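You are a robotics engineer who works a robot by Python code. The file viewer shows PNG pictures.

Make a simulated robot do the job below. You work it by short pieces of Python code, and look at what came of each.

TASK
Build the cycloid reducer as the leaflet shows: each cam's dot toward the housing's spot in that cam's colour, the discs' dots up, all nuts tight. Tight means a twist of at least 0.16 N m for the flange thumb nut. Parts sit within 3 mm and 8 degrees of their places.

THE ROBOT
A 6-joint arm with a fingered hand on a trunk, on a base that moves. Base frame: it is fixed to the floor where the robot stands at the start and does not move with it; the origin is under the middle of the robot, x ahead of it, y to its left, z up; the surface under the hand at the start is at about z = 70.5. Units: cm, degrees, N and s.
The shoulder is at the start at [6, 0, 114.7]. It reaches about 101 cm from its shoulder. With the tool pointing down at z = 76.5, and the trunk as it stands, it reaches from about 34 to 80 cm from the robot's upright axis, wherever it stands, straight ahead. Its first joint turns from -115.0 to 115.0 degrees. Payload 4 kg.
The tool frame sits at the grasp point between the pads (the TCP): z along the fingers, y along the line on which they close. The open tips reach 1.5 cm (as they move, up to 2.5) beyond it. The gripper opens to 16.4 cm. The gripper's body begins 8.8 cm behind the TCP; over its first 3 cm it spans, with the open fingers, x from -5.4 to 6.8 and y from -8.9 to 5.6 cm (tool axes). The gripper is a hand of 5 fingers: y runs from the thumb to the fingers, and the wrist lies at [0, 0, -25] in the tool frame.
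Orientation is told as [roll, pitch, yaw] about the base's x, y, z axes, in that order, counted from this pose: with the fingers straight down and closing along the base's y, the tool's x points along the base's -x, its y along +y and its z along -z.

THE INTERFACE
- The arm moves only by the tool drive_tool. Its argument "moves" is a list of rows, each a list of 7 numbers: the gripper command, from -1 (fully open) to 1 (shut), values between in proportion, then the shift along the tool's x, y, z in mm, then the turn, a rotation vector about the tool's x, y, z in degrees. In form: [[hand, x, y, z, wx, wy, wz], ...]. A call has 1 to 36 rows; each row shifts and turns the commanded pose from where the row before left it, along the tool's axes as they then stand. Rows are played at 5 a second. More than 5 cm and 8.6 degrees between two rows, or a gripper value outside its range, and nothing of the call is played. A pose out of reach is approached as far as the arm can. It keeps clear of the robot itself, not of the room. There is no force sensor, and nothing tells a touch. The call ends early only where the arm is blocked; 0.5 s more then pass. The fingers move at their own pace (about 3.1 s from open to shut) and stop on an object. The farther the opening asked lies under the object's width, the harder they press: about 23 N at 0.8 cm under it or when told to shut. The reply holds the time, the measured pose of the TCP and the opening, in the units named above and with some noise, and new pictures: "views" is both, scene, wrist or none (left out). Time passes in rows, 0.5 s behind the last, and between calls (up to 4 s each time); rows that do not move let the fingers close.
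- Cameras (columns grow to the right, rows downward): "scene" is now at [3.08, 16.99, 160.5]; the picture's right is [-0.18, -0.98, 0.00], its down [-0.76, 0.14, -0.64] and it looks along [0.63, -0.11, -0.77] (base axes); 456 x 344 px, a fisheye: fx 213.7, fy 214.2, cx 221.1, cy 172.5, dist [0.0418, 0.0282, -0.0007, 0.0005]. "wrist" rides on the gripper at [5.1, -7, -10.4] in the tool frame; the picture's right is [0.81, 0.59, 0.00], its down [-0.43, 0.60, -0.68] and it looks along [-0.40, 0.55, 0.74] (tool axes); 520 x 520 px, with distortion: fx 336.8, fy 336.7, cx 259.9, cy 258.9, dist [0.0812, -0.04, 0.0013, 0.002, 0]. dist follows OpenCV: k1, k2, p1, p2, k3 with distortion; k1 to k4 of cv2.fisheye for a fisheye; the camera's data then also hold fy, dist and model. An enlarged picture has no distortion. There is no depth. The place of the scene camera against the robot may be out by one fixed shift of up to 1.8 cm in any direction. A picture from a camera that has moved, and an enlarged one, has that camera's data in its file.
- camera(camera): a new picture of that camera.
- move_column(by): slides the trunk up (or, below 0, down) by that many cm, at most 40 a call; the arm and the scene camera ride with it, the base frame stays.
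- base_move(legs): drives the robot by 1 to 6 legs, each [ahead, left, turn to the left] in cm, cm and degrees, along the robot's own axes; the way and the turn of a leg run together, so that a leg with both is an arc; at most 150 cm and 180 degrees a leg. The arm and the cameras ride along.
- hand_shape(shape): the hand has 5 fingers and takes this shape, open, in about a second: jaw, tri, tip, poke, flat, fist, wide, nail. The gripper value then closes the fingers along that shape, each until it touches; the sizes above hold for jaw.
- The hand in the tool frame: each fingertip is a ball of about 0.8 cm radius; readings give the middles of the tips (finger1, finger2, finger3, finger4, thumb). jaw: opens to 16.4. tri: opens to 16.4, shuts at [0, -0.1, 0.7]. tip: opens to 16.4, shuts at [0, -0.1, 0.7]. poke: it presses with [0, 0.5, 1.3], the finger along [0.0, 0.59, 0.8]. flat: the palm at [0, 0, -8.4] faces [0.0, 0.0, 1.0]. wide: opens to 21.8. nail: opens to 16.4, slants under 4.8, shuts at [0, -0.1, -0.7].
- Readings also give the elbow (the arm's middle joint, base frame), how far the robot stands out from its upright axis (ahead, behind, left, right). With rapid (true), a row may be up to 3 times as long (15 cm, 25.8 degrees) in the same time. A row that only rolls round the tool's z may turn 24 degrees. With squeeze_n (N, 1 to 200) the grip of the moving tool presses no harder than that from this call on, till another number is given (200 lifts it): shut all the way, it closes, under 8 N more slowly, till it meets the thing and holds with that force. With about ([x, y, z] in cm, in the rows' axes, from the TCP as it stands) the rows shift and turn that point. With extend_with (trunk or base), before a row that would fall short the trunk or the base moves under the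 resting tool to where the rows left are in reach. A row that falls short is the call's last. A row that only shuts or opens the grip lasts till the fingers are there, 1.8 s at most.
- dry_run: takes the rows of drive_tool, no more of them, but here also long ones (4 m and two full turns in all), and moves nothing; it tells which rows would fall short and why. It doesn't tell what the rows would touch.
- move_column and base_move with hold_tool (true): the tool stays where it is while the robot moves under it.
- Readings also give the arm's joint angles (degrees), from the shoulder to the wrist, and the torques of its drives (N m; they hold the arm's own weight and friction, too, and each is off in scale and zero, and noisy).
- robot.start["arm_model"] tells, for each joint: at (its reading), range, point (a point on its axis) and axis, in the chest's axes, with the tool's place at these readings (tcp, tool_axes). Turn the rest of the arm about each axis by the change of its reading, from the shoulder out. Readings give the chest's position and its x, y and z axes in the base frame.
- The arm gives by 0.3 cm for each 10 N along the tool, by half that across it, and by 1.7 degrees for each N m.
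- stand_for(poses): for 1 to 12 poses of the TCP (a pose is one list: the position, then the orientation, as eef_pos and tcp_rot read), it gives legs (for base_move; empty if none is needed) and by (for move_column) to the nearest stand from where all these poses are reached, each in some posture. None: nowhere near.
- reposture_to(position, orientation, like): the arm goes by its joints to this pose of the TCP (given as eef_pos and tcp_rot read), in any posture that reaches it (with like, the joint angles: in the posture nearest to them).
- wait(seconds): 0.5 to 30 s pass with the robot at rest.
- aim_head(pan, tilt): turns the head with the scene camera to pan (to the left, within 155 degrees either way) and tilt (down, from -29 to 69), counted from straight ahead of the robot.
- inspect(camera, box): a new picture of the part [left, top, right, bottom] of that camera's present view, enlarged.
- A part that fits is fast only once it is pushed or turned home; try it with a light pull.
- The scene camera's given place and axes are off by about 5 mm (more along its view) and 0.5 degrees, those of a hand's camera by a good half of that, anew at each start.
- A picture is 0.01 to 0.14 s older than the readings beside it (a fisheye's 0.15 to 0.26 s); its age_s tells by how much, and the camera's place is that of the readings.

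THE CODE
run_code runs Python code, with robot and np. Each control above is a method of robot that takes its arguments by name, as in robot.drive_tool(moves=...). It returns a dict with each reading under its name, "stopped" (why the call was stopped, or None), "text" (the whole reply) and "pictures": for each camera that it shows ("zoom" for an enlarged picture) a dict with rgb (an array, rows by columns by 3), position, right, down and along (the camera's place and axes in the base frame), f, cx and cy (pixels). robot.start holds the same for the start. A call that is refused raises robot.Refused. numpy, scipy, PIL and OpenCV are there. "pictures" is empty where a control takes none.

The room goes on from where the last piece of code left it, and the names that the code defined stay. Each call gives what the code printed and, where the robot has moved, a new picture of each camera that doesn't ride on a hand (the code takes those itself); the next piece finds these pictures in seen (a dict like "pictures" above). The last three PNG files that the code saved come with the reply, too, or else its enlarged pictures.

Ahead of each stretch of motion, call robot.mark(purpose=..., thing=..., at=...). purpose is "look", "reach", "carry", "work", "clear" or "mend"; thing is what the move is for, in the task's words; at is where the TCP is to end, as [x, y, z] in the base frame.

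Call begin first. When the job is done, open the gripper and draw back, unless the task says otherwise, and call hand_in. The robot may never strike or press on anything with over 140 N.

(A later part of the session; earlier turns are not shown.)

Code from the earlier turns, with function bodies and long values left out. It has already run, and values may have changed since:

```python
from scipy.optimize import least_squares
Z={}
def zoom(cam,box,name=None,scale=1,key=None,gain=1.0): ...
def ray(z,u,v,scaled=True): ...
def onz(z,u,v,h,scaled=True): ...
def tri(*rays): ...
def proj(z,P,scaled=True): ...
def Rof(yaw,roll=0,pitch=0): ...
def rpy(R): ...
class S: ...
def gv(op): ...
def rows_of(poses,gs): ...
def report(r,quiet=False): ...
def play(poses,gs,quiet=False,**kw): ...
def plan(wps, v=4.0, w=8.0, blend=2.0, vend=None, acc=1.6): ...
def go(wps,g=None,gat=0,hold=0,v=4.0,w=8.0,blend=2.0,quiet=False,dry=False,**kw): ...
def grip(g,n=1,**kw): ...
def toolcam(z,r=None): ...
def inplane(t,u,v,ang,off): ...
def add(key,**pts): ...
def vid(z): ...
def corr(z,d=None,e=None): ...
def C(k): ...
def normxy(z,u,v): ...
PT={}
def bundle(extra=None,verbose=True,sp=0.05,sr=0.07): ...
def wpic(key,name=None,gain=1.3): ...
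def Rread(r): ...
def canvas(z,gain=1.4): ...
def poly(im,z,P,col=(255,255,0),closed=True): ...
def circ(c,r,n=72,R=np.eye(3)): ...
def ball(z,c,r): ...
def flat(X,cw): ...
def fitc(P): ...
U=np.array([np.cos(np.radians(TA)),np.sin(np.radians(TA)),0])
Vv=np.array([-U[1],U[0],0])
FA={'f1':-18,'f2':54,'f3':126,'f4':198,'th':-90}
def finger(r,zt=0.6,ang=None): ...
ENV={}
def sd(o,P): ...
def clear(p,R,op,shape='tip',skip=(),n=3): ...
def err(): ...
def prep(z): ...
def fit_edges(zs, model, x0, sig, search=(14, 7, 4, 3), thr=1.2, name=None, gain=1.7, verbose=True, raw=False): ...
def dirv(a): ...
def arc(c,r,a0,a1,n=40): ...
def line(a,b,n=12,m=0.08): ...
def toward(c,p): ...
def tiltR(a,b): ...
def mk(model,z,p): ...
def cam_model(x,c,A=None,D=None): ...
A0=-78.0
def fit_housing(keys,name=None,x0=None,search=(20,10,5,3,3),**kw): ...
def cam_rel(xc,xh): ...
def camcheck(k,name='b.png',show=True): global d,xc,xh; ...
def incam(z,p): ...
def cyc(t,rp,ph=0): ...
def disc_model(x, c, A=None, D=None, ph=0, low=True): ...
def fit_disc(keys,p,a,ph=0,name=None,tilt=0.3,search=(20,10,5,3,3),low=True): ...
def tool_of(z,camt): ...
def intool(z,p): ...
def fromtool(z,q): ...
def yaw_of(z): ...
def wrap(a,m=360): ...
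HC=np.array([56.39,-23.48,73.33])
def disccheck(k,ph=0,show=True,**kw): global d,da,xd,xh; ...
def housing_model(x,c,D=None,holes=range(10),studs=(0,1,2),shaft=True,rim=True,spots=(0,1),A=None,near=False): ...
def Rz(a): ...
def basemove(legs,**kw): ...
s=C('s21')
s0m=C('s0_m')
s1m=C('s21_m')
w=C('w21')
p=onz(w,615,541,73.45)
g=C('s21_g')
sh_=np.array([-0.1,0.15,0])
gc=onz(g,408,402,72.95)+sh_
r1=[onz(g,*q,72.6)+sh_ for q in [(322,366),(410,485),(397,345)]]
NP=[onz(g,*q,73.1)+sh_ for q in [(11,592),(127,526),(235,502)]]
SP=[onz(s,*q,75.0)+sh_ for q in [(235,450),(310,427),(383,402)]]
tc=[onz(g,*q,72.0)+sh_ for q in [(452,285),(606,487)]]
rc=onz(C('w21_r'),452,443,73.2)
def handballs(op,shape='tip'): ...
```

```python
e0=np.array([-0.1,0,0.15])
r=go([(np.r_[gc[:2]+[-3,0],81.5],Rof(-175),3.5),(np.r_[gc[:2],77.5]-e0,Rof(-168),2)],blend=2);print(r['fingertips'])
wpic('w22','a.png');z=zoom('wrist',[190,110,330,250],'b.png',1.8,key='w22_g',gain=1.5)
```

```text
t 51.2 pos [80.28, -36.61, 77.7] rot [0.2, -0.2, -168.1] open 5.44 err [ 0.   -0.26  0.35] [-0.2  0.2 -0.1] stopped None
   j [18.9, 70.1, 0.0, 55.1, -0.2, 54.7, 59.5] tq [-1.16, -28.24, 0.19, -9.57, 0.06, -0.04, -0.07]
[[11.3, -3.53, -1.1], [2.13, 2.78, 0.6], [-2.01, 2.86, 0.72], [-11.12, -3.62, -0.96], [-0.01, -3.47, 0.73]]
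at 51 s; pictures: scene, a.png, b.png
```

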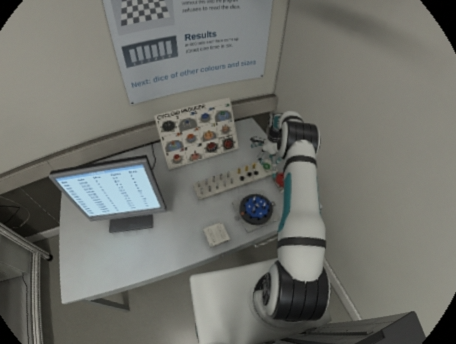

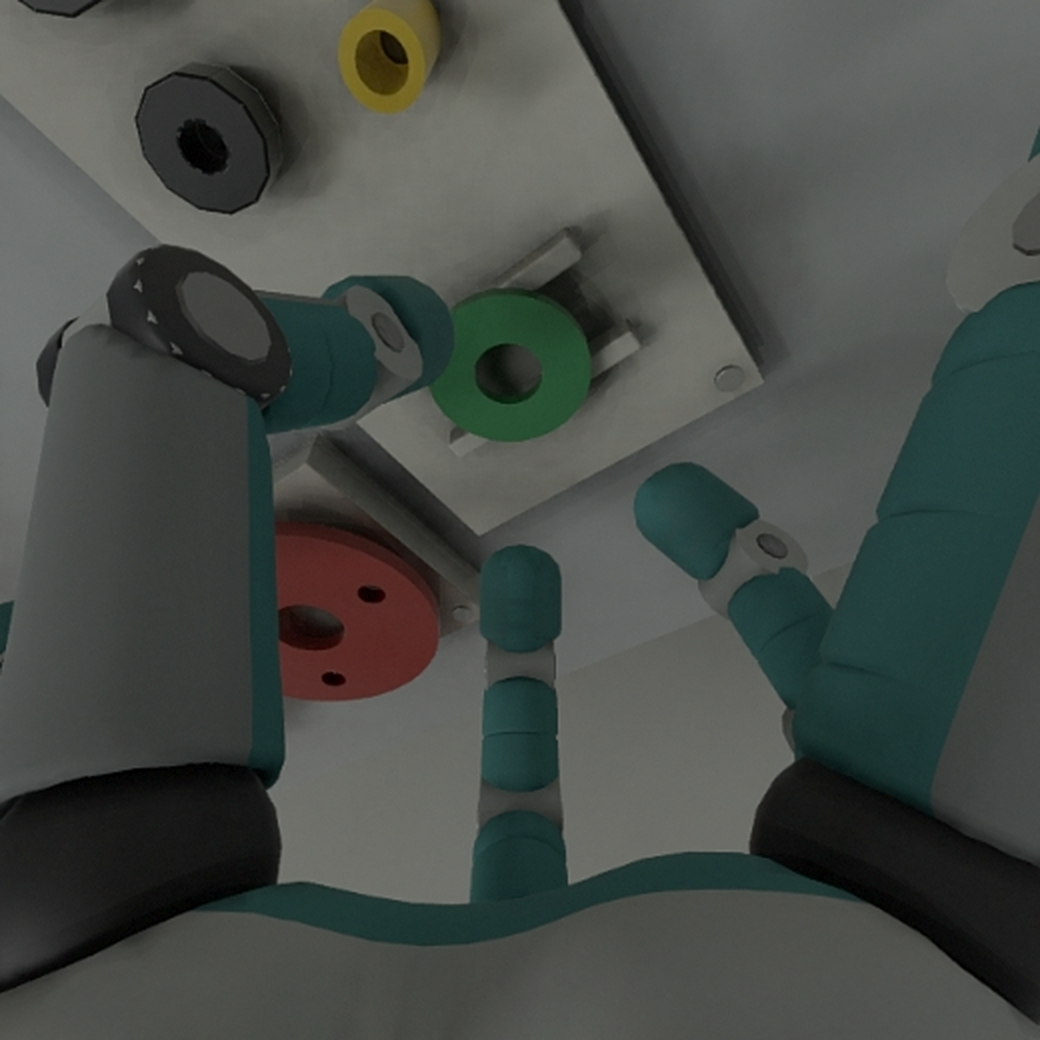

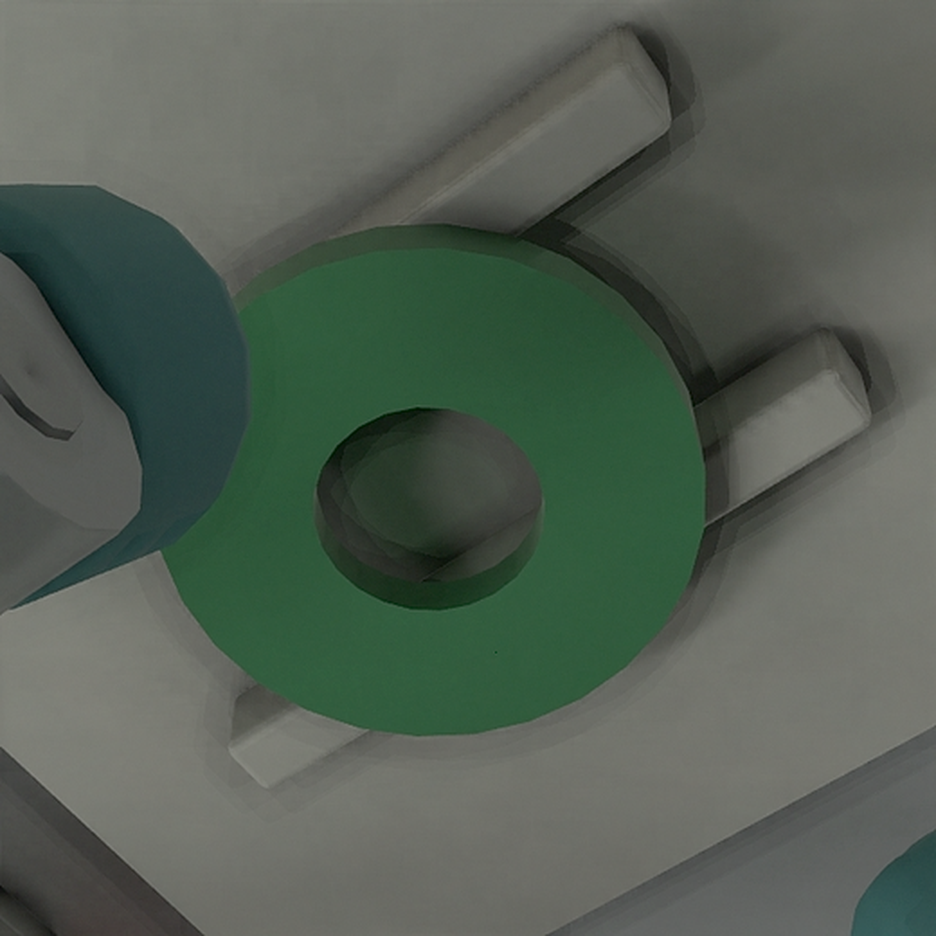

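```python
c=C('w22_g');w=C('w22')
print('tri centre',tri(ray(c,429,508),ray(g,408,402)),'tray corner',tri(ray(w,763,381),ray(g,452,285)),tri(ray(w,481,534),ray(g,606,487)))
print('red holes',tri(ray(w,371,594),ray(C('w21_r'),569,197)),tri(ray(w,333,679),ray(C('w21_r'),565,601)))
print('nut',tri(ray(w,203,146),ray(g,235,502)),'sleeve',tri(ray(w,382,61),ray(g,206,371)))
def ring_model(x,A,ro,ri,th):
    T=tiltR(x[3],x[4]);return [P@T.T+x[:3] for P in [arc([0,0,0],ro,0,360,80),arc([0,0,0],ri,0,360,50),arc([0,0,-th],ro,A-55,A+55,30),arc([0,0,-th],ri,A+130,A+230,16)]]
Z['w22_g']['teal']=None;Z['w22_g'].pop('g',None);prep(Z['w22_g']);print(Z['w22_g']['teal'].mean())
for zt in (72.9,73.0):
    p=onz(c,429,508,zt);A=toward(c,p)
    x=fit_edges(Z['w22_g'],lambda x,c:ring_model([x[0],x[1],zt,0,0],A,*x[2:]),[p[0],p[1],2.07,0.85,0.35],[1,1,1,1,1],name='a.png')
zoom('wrist',[55,0,235,180],'b.png',1.8,key='w22_n',gain=1.9)
```

```text
tri centre (array([ 80.177, -36.473,  73.095]), [0.032, 0.032]) tray corner (array([ 86.091, -40.263,  71.809]), [0.024, 0.024]) (array([ 76.419, -42.288,  71.861]), [0.049, 0.049])
red holes (array([ 72.403, -42.33 ,  73.161]), [0.066, 0.066]) (array([ 68.384, -45.954,  73.179]), [0.068, 0.068])
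nut (array([ 76.889, -29.436,  73.338]), [0.014, 0.014]) sleeve (array([ 81.189, -29.529,  74.939]), [0.003, 0.003])
0.07576183431952663
fit [ 80.11  -36.643   2.121   0.887   0.402] n 143 of 176 inl 139 med 0.19
fit [ 80.137 -36.59    2.107   0.881   0.399] n 148 of 176 inl 144 med 0.2
at 51 s; pictures: a.png, b.png
```

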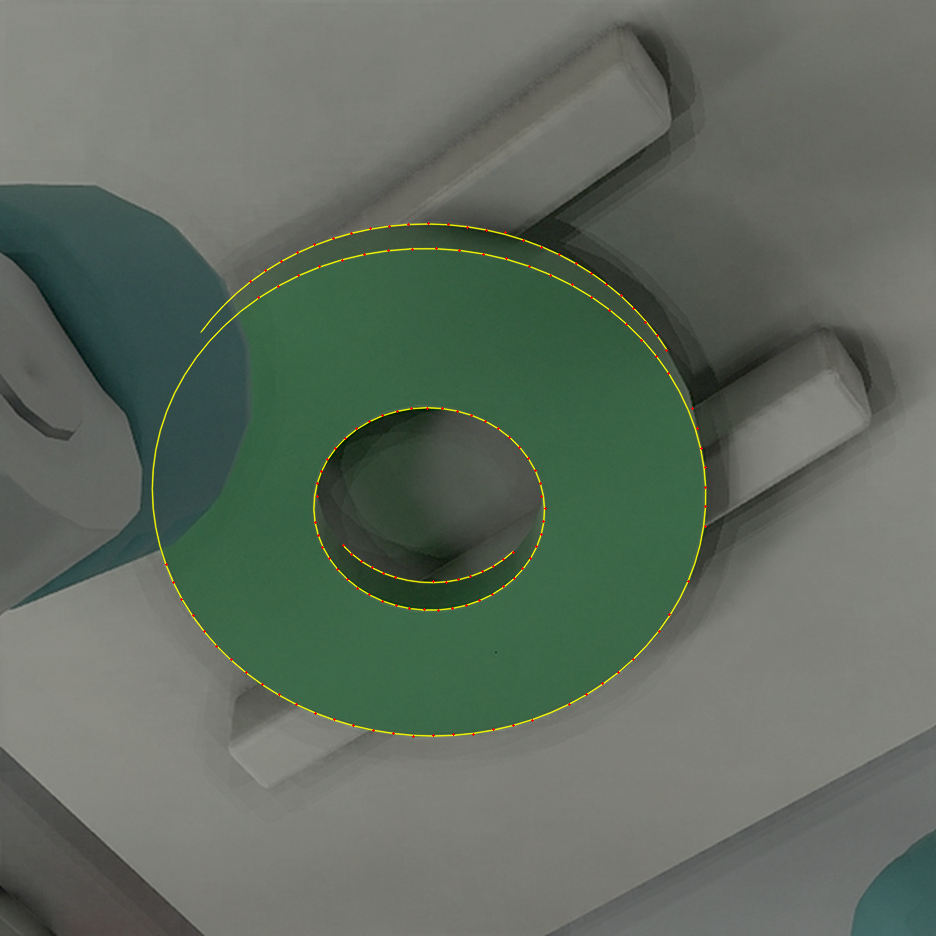

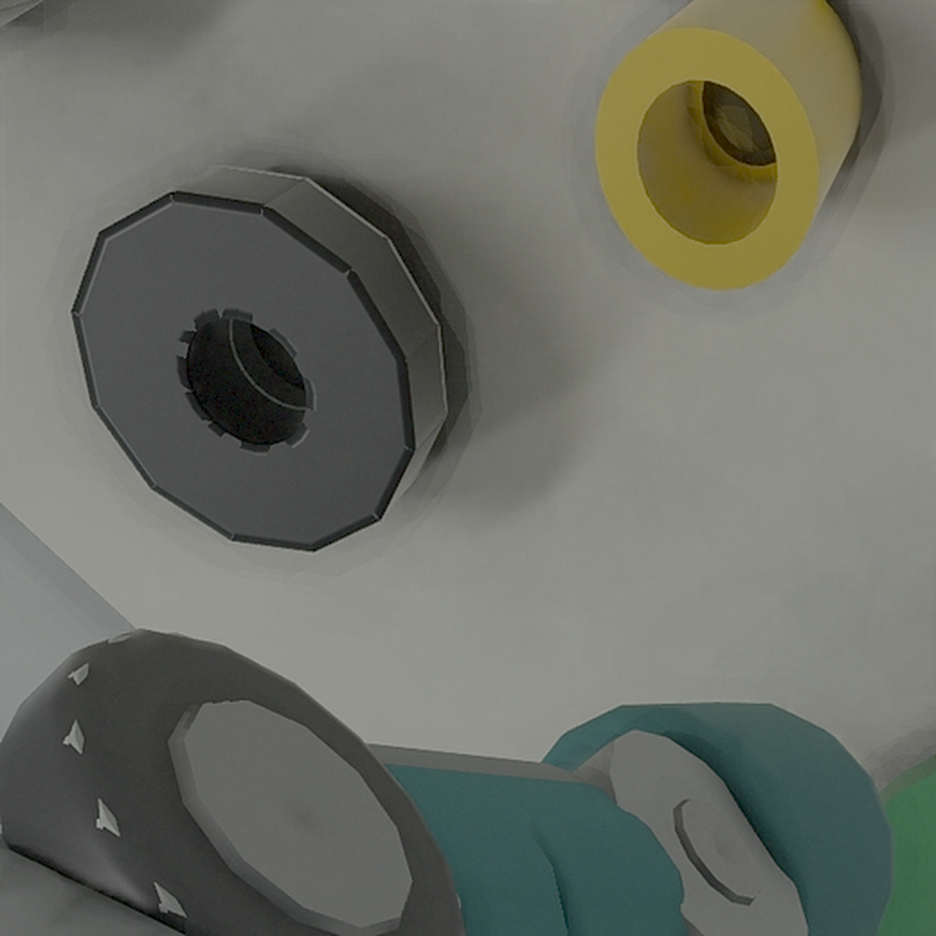

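```python
gc=np.array([80.15,-36.565,73.05]);q=intool(Z['w22_g'],gc);print(q)
mv=S.R@(q-[0,0,0.68]);mv[2]-=0.0
r=go([(S.p+[mv[0],mv[1],-1.5],None,1.2),(S.p+mv,None,1.0)],blend=0.5);print(r['fingertips'])
def ringfit(k,p,name='a.png',dims=(2.1,0.88,0.4),tilt=3,box=(170,150,350,330),search=(25,12,6,3,3)):
    z=zoom('wrist',box,None,1.8,key=k);p=fromtool(z,p);A=toward(corr(z),p)
    x=fit_edges(z,lambda x,c:ring_model(x,A,*dims),list(p)+[0,0],[1,1,1,tilt,tilt],name=name,search=search);print('in tool',intool(z,x[:3]));return x
x=ringfit('w23',[0,0,0.68],tilt=0.3)
```

```text
[-0.248 -0.087  4.688]
t 52.5 pos [80.19, -36.29, 73.6] rot [0.2, -0.1, -168.2] open 5.45 err [0.17 0.03 0.26] [-0.2  0.1 -0.2] stopped None
   j [18.9, 74.6, 0.0, 52.8, -0.2, 52.4, 59.5] tq [-1.15, -27.81, 0.23, -8.7, 0.02, 0.0, -0.12]
[[11.3, -3.53, -1.1], [2.13, 2.78, 0.6], [-2.01, 2.86, 0.72], [-11.12, -3.62, -0.96], [-0.03, -3.45, 0.6]]
fit [ 80.112 -36.536  73.06   -0.054  -0.049] n 157 of 176 inl 151 med 0.16
in tool [-0.128 -0.001  0.676]
at 53 s; pictures: scene, a.png
```

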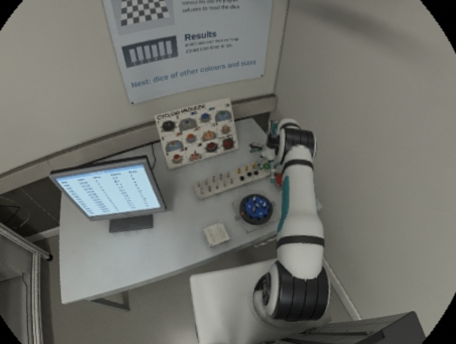

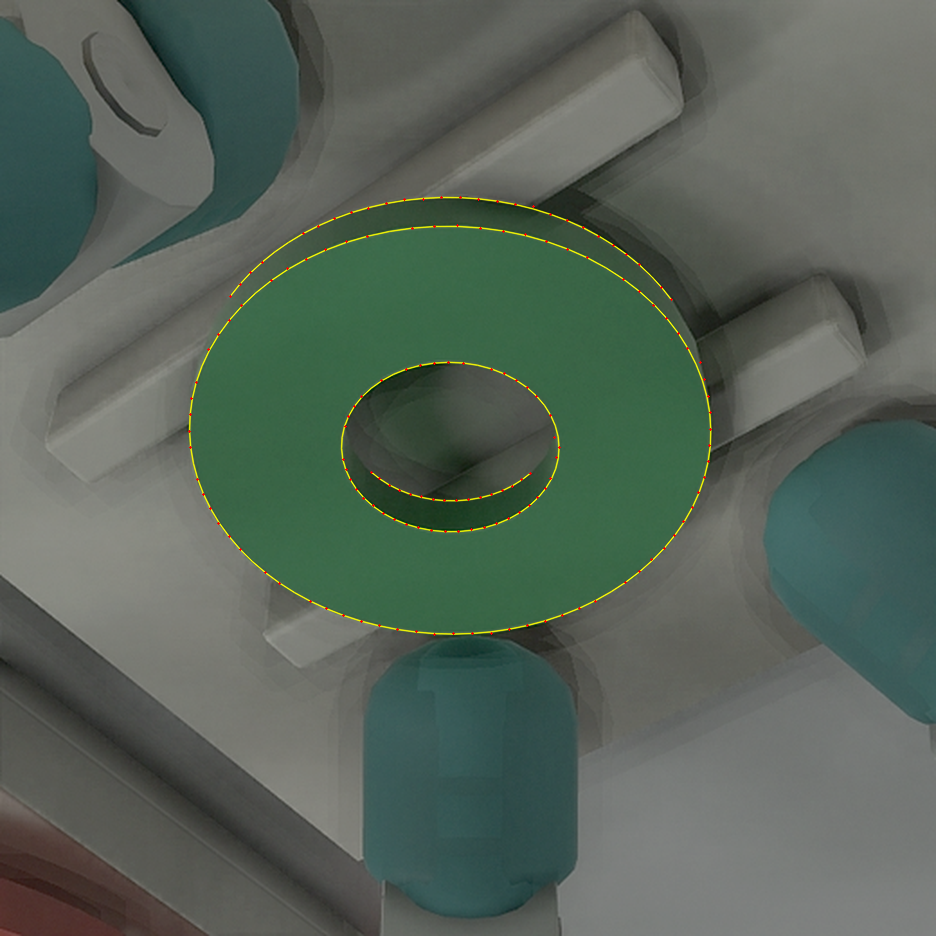

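```python
r=grip(1.0,n=1,squeeze_n=8);print(r['fingertips'])
x=ringfit('w24',[-0.05,0,0.68])
```

```text
t 53.2 pos [80.15, -36.28, 73.6] rot [0.2, -0.2, -168.2] open 4.2 err [0.13 0.04 0.26] [-0.2  0.2 -0.2] stopped None
   j [18.9, 74.6, 0.0, 52.8, -0.2, 52.5, 59.5] tq [-1.05, -27.08, 0.09, -9.29, 0.09, 0.05, -0.13]
[[11.3, -3.53, -1.1], [1.8, 2.43, 0.62], [-1.64, 2.29, 0.71], [-11.12, -3.62, -0.96], [-0.01, -2.89, 0.67]]
fit [ 80.142 -36.58   73.066  -0.067  -0.088] n 151 of 176 inl 146 med 0.16
in tool [-0.072  0.068  0.672]
at 53 s; pictures: scene, a.png
```

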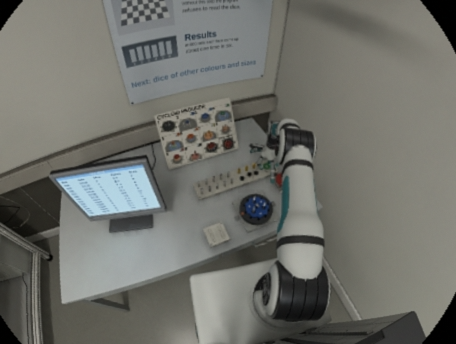

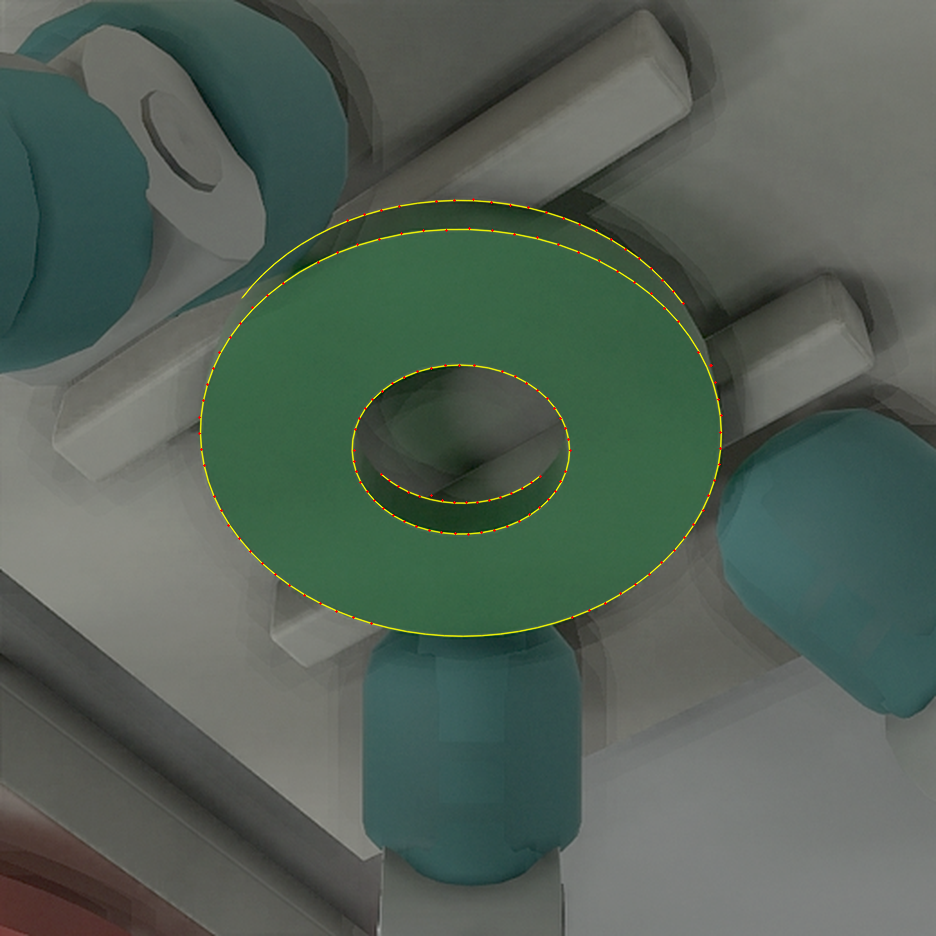

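```python
x=ringfit('w24',[-0.05,0,0.68])
```

```text
fit [ 80.142 -36.579  73.066  -0.073  -0.092] n 151 of 176 inl 144 med 0.18
in tool [-0.072  0.067  0.671]
at 53 s; pictures: a.png
```

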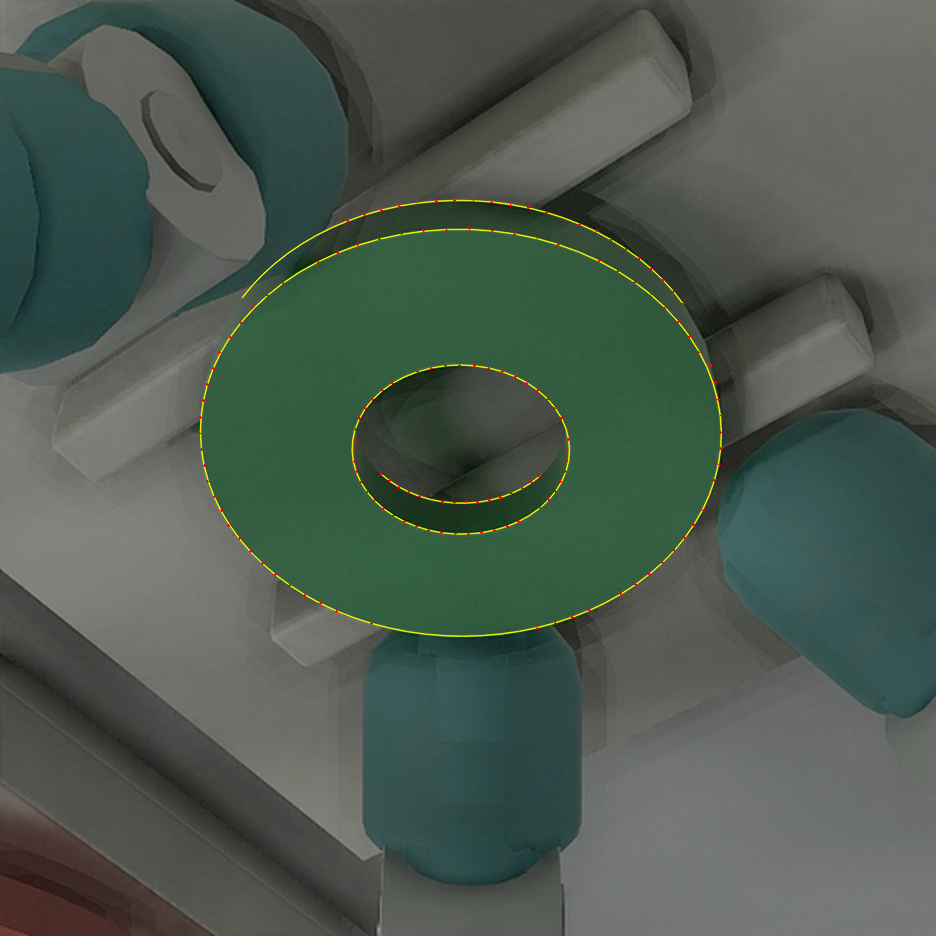

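```python
r=grip(1.0,n=2);print(r['fingertips'])
x=ringfit('w25',[-0.05,0,0.68])
```

```text
t 54.1 pos [80.16, -36.29, 73.59] rot [0.2, -0.2, -168.2] open 3.82 err [0.14 0.03 0.25] [-0.2  0.2 -0.2] stopped None
   j [18.9, 74.6, 0.0, 52.8, -0.2, 52.4, 59.5] tq [-1.42, -27.22, 0.0, -8.89, 0.02, 0.13, -0.05]
[[10.46, -3.37, -0.42], [1.58, 2.21, 0.65], [-1.53, 2.21, 0.62], [-10.21, -3.34, -0.08], [-0.02, -2.59, 0.58]]
fit [ 80.223 -36.668  73.073   0.088  -0.443] n 132 of 176 inl 127 med 0.17
in tool [-0.012  0.156  0.646]
at 54 s; pictures: scene, a.png
```

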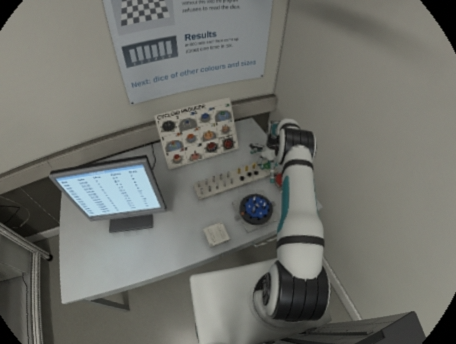

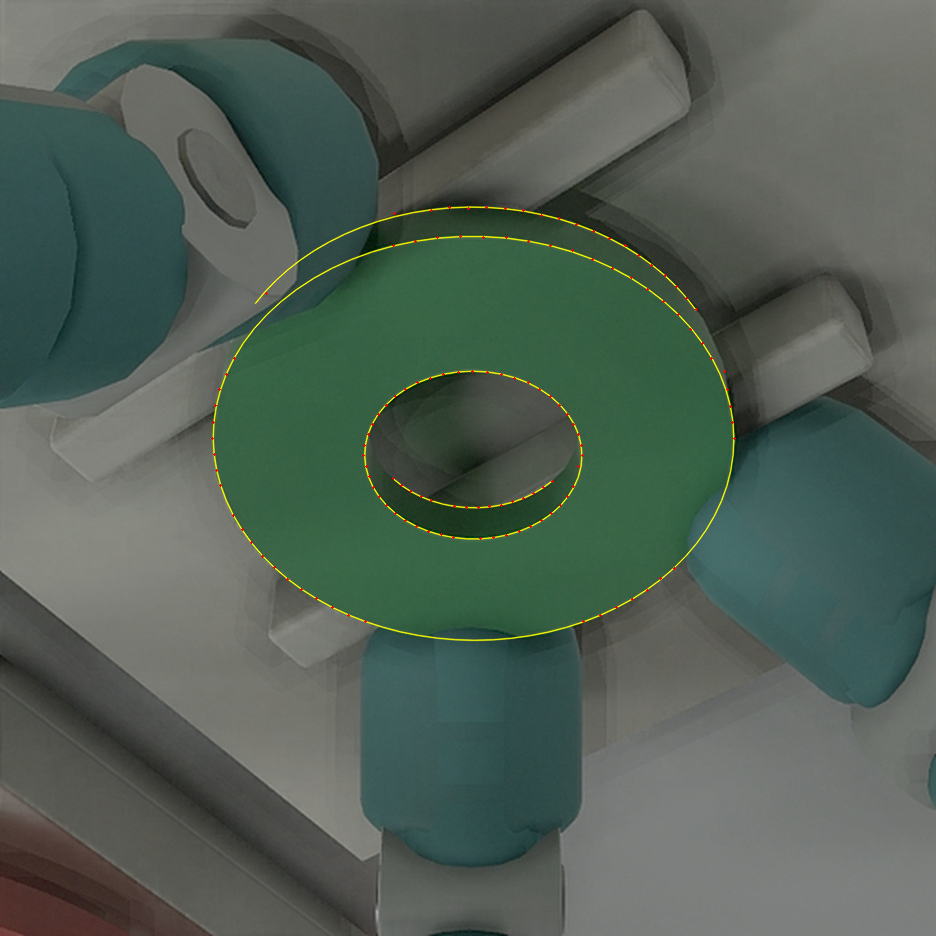

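```python
S.held=intool(Z['w25'],x[:3]);yw=-198
tg=HC-Rof(yw)@S.held;tg[2]=80.5
robot.mark(purpose='carry',thing='green spacer',at=[tg[0],tg[1],75.8])
e0=np.array([-0.05,0.0,0.15])
r=go([(S.p+[0,0,1.6],None,0.8),(np.r_[S.p[:2]+[-3,1.5],80.9],Rof(-172),3),(tg-e0+[0,0,0.3],Rof(yw),4),(tg-e0,None,1)],blend=1.5,hold=1);print(r['fingertips'])
def hfit(k,show=True,x0=None,**kw):
    zoom('wrist',[40,0,480,440],None,2,key=k+'_h');zoom('wrist',[130,0,390,260],None,1.8,key=k+'_t')
    kw.setdefault('shaft',False);kw.setdefault('near',True)
    return fit_housing([k+'_h',k+'_t'],name='a.png' if show else None,x0=x0,**kw)
xh=hfit('w26',holes=(0,1,2,3,4,5),studs=(0,),rim=False)
x=ringfit('w26_r',S.held,name='b.png')
def rel(p,xh): return tiltR(xh[4],xh[5]).T@(np.array(p)-xh[:3])
d=rel(x[:3]-[0,0,0.4],xh);print(d,x[3:]-xh[4:])
```

```text
t 57.7 pos [56.63, -23.53, 80.61] rot [0.0, -0.3, 162.3] open 3.9 err [ 0.13 -0.19  0.26] [0.1 0.3 0.3] stopped None
   j [13.0, 35.4, 0.0, 120.7, 0.2, 24.1, 94.7] tq [-0.53, -17.59, 0.25, -6.44, 0.02, 0.05, -0.14]
[[8.93, -2.81, 0.47], [1.58, 2.21, 0.65], [-1.53, 2.21, 0.62], [-8.88, -2.83, 0.57], [-0.02, -2.59, 0.58]]
fit [ 56.527 -23.552  73.316 -78.006  -0.025  -0.035] n 369 of 480 inl 342 med 0.14
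fit [ 56.743 -23.789  80.055   0.069   0.991] n 123 of 176 inl 121 med 0.13
in tool [0.012 0.158 0.637]
[ 0.22  -0.24   6.338] [0.095 1.026]
at 58 s; pictures: scene, a.png, b.png
```

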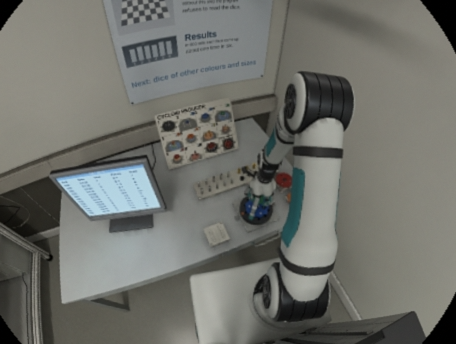

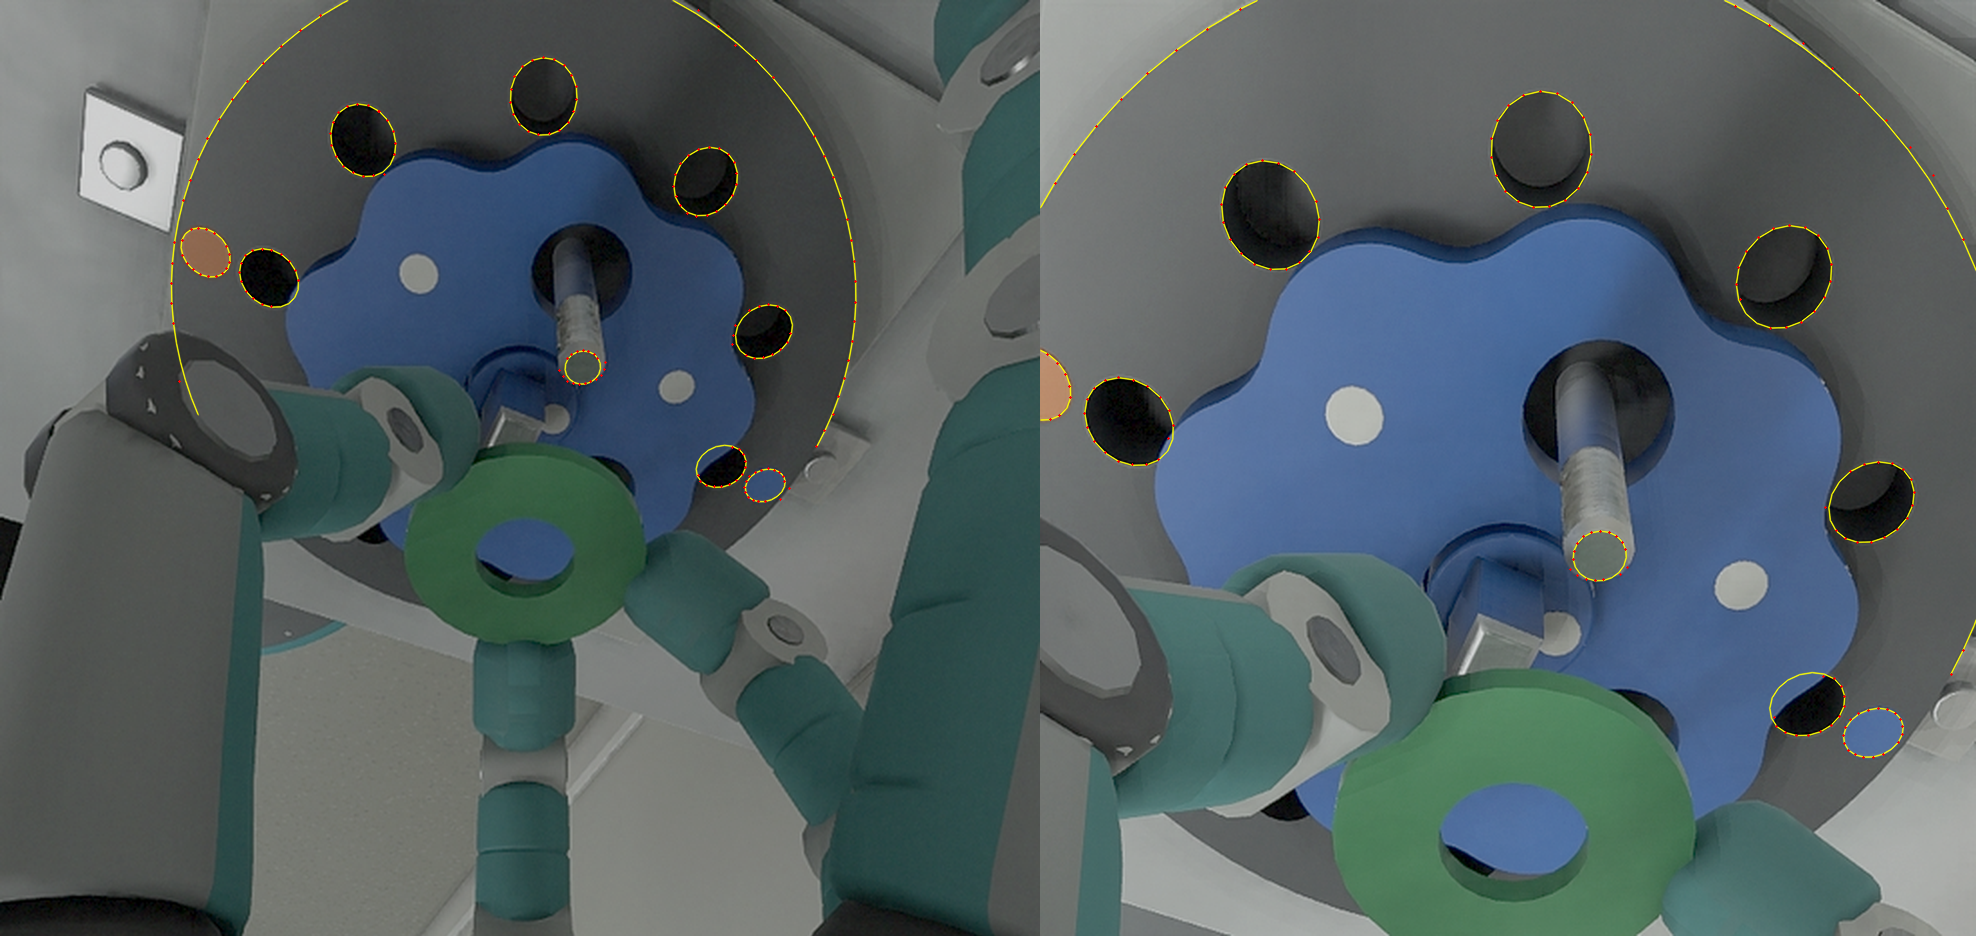

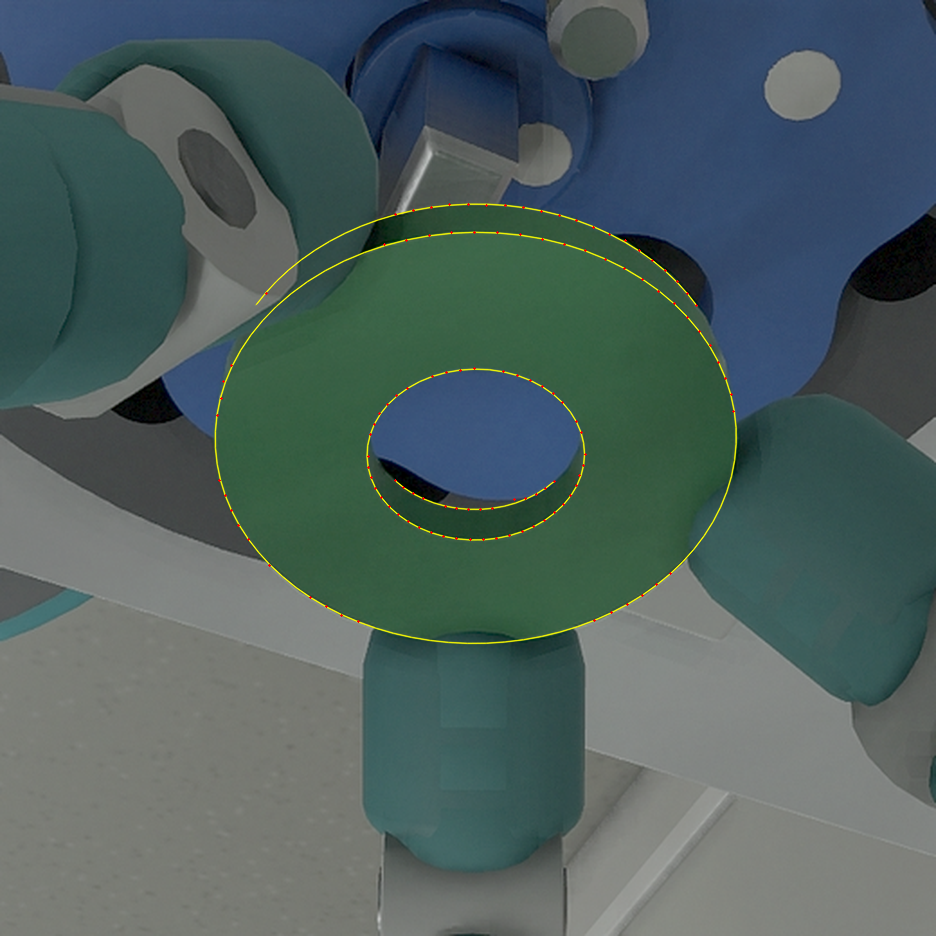

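```python
r=go([(S.p+[-0.8*d[0],-0.8*d[1],-0.7],None,1.0),(S.p+[-0.8*d[0],-0.8*d[1],3.15-d[2]],None,1.2)],blend=0.3,hold=0)
xh=hfit('w27',holes=(1,2,3,4,5),rim=False,show=False)
x=ringfit('w27_r',S.held,name='b.png');d=rel(x[:3]-[0,0,0.4],xh);print(d)
```

```text
t 59.0 pos [56.28, -23.25, 77.49] rot [0.0, -0.4, 162.3] open 3.79 err [-0.04 -0.11  0.33] [0.1 0.4 0.3] stopped None
   j [12.6, 40.0, 0.0, 119.9, 0.3, 20.3, 95.0] tq [-0.98, -19.17, 0.16, -5.22, 0.1, -0.08, -0.1]
fit [ 56.394 -23.509  73.415 -77.953  -0.144   0.005] n 359 of 520 inl 336 med 0.13
fit [ 56.335 -23.424  76.92   -0.044  -0.811] n 124 of 176 inl 117 med 0.16
in tool [-0.011  0.175  0.656]
[-0.059  0.078  3.105]
at 59 s; pictures: scene, b.png
```

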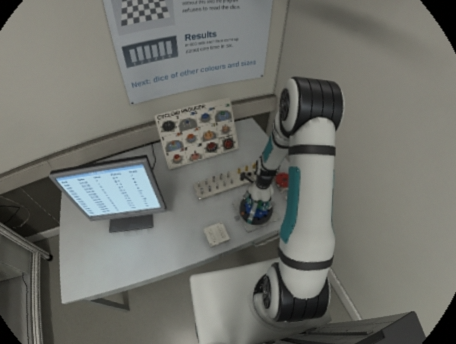

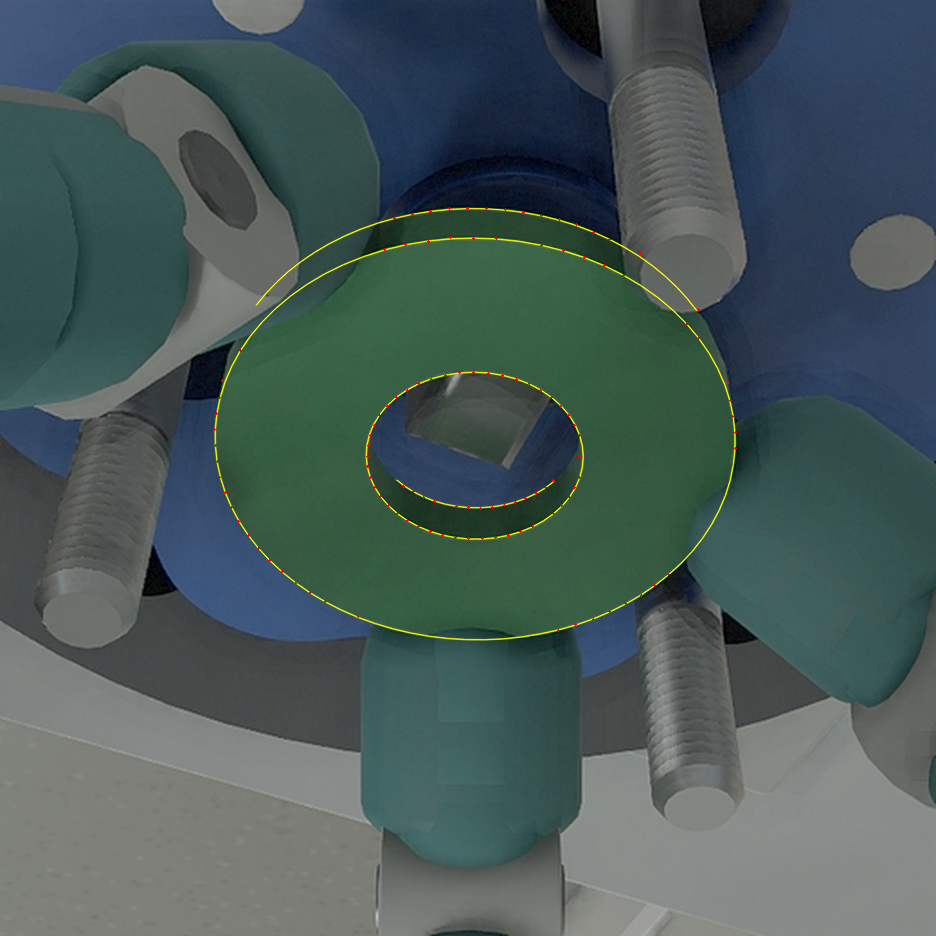

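```python
r=go([(S.p+[-0.7*d[0],-0.7*d[1],-0.25],None,0.4),(S.p+[-0.7*d[0],-0.7*d[1],1.45-d[2]],None,0.6)],blend=0.1,hold=0)
xh=hfit('w28',holes=(1,2,3,4),rim=False,show=False)
x=ringfit('w28_r',S.held,name='b.png');d=rel(x[:3]-[0,0,0.4],xh);print(d)
```

```text
t 60.2 pos [56.31, -23.16, 75.77] rot [0.0, -0.3, 162.3] open 3.61 err [-0.06  0.04  0.26] [0.1 0.3 0.3] stopped None
   j [12.5, 42.7, 0.0, 118.7, 0.3, 18.7, 95.0] tq [-1.37, -17.46, 0.15, -3.89, 0.11, 0.24, -0.12]
fit [ 56.427 -23.548  73.409 -77.978  -0.053   0.099] n 296 of 480 inl 282 med 0.13
fit [ 56.799 -23.199  76.036  13.739  -6.223] n 74 of 176 inl 38 med 1.0
in tool [ 0.141 -0.155 -0.086]
[0.367 0.347 2.228]
at 60 s; pictures: scene, b.png
```

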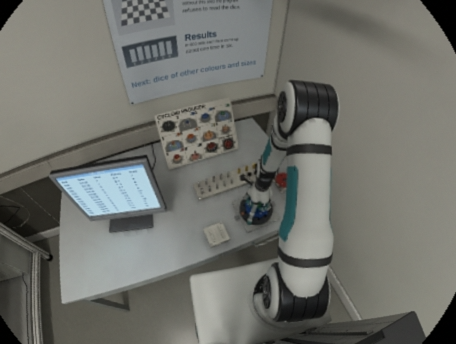

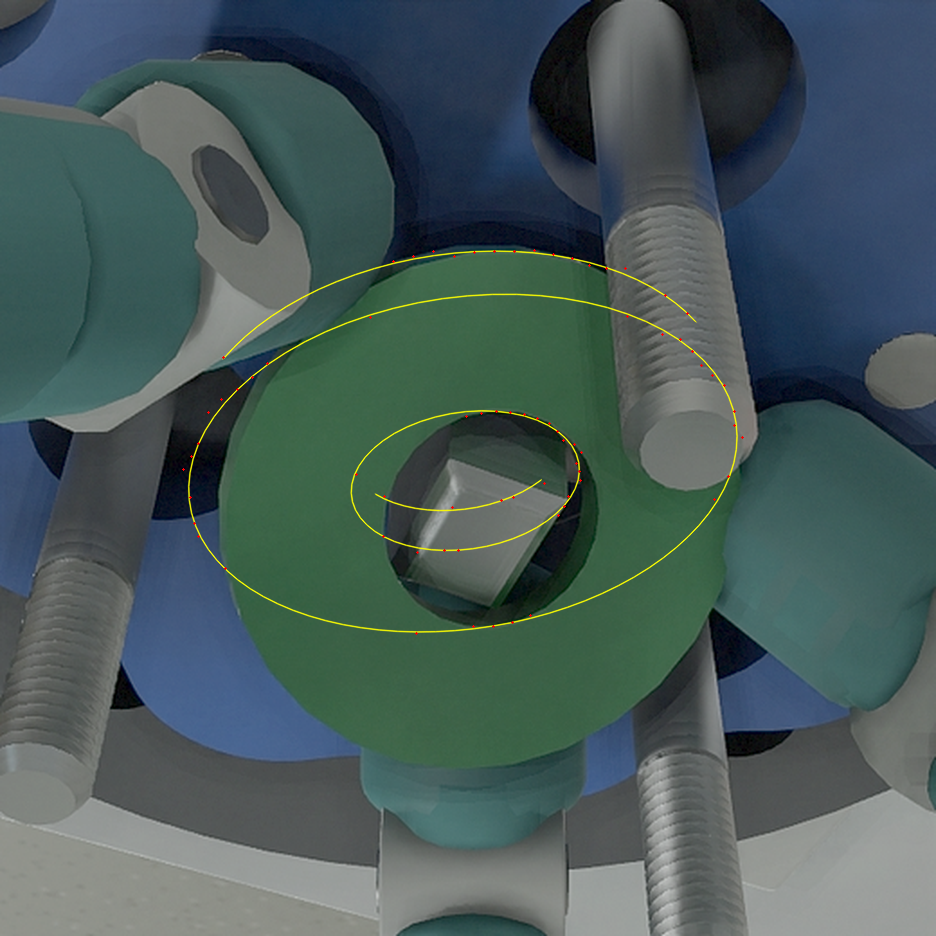

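```python
z=Z['w28_r'];c=corr(z)
pts=[(221,520),(480,252),(730,500),(470,768),(300,700),(640,705),(290,345)]
def f(x):
    n=tiltR(x[3],x[4])@[0,0,1];out=[]
    for grp,rr in ((pts,2.1),([(386,535),(505,412),(598,510),(480,626)],0.88)):
        for q in grp:
            o,dd=ray(c,*q);p=o+dd*((x[:3]-o)@n)/(dd@n);out.append(np.linalg.norm(p-x[:3])-rr)
    return out
for t0 in ([-20,20],[-30,10],[-10,30]):
    so=least_squares(f,list(xh[:3]+[0,0,2.4])+t0);print(so.x,so.cost,rel(so.x[:3],xh))
A=toward(c,so.x[:3]);x=fit_edges(z,lambda x,c:ring_model(x,A,2.1,0.88,0.4)[:2],so.x,[1,1,1,10,10],name='b.png',search=(8,4,3));print(rel(x[:3],xh))
zoom('scene',[240,180,275,215],'a.png',2,gain=1.4)
```

```text
[ 56.444 -23.689  75.776  -5.143  33.683] 0.003019698339501163 [ 0.013 -0.143  2.367]
[ 56.444 -23.689  75.776  -5.143  33.683] 0.003019698339572783 [ 0.013 -0.143  2.367]
[ 56.444 -23.689  75.776  -5.143  33.683] 0.0030196983397643195 [ 0.013 -0.143  2.367]
fit [ 56.568 -23.631  75.954  -1.208  29.853] n 84 of 130 inl 78 med 0.21
[ 0.136 -0.086  2.545]
at 60 s; pictures: b.png, a.png
```

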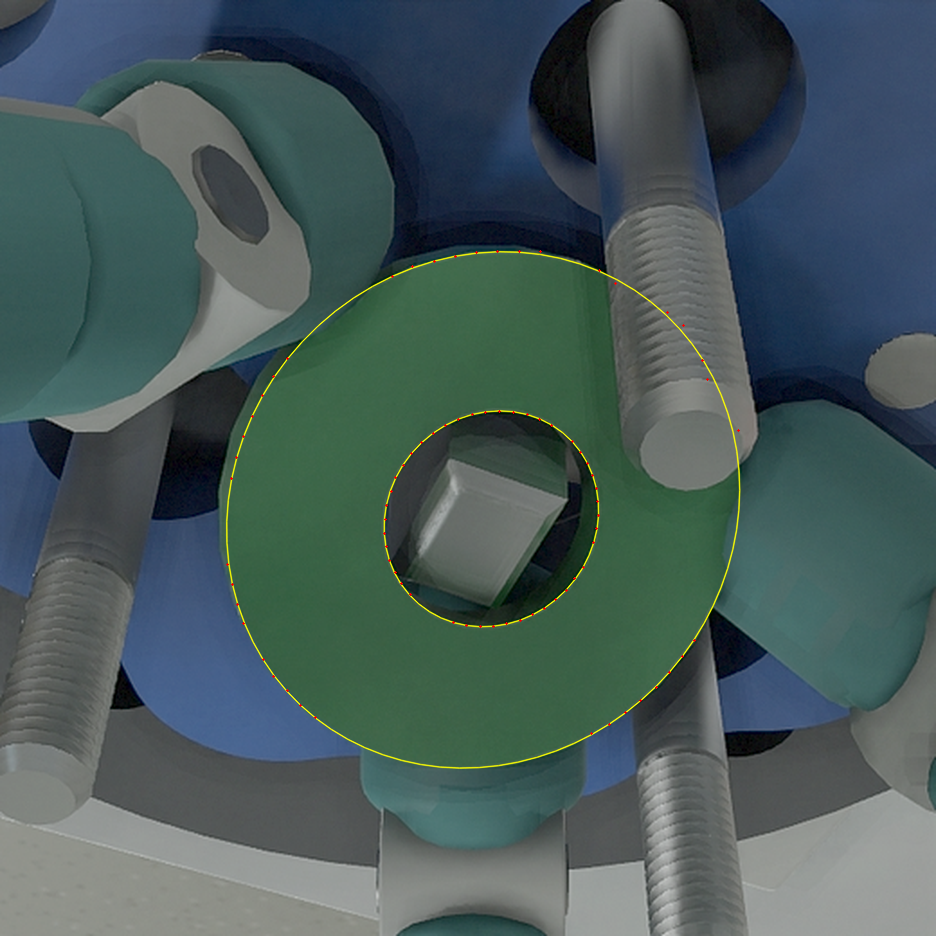

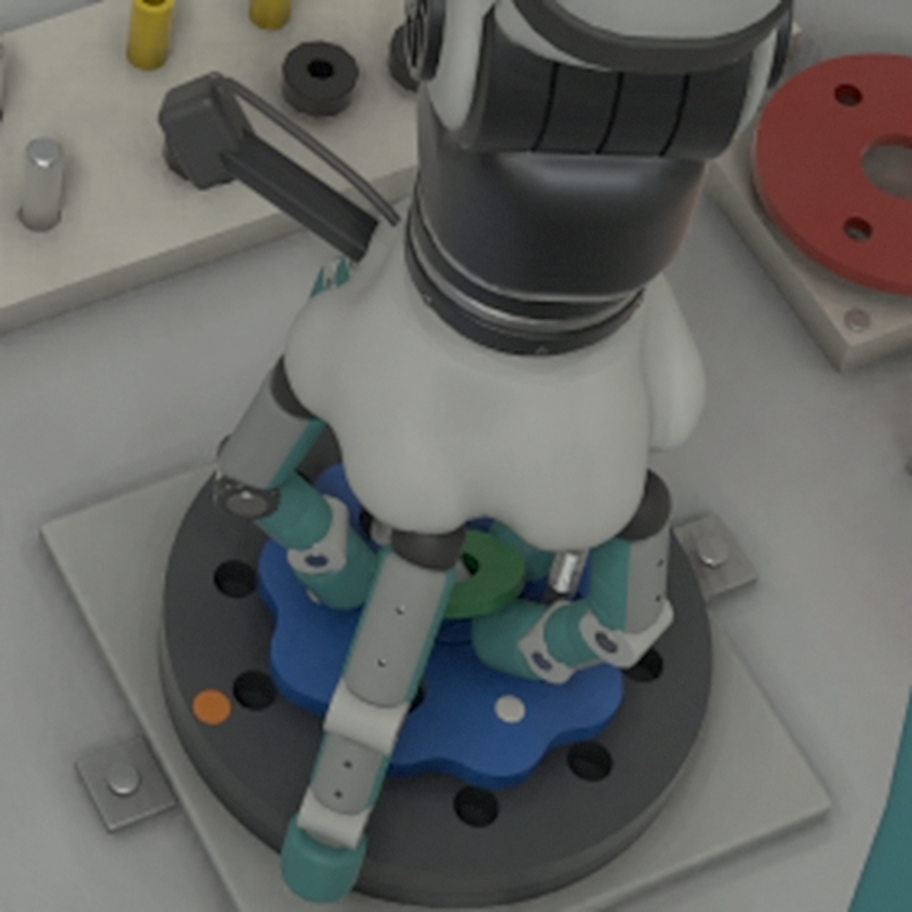

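```python
robot.mark(purpose='mend',thing='green spacer',at=list(S.p+[-0.1,0.1,0.15]))
p=S.p+[-0.12,0.12,0.1]
r=play([(p,S.R.copy())]+[(p+[0,0,0.05],S.R.copy())]*3,[S.g]+[gv(5.2)]*3,squeeze_n=200);print(r['fingertips'])
z=zoom('wrist',[170,150,350,330],'b.png',1.8,key='w29_r',gain=1.6)
```

```text
t 62.2 pos [56.28, -23.18, 75.93] rot [0.0, -0.3, 162.3] open 5.09 err [ 0.03 -0.1   0.27] [0.1 0.3 0.3] stopped None
   j [12.5, 42.4, 0.0, 119.2, 0.0, 18.5, 95.4] tq [-1.78, -18.08, 0.08, -4.66, 0.01, 0.01, -0.05]
[[11.21, -3.55, -1.13], [2.0, 2.82, 0.78], [-1.94, 2.76, 0.68], [-11.23, -3.73, -1.06], [0.0, -3.36, 0.72]]
at 62 s; pictures: scene, b.png
```

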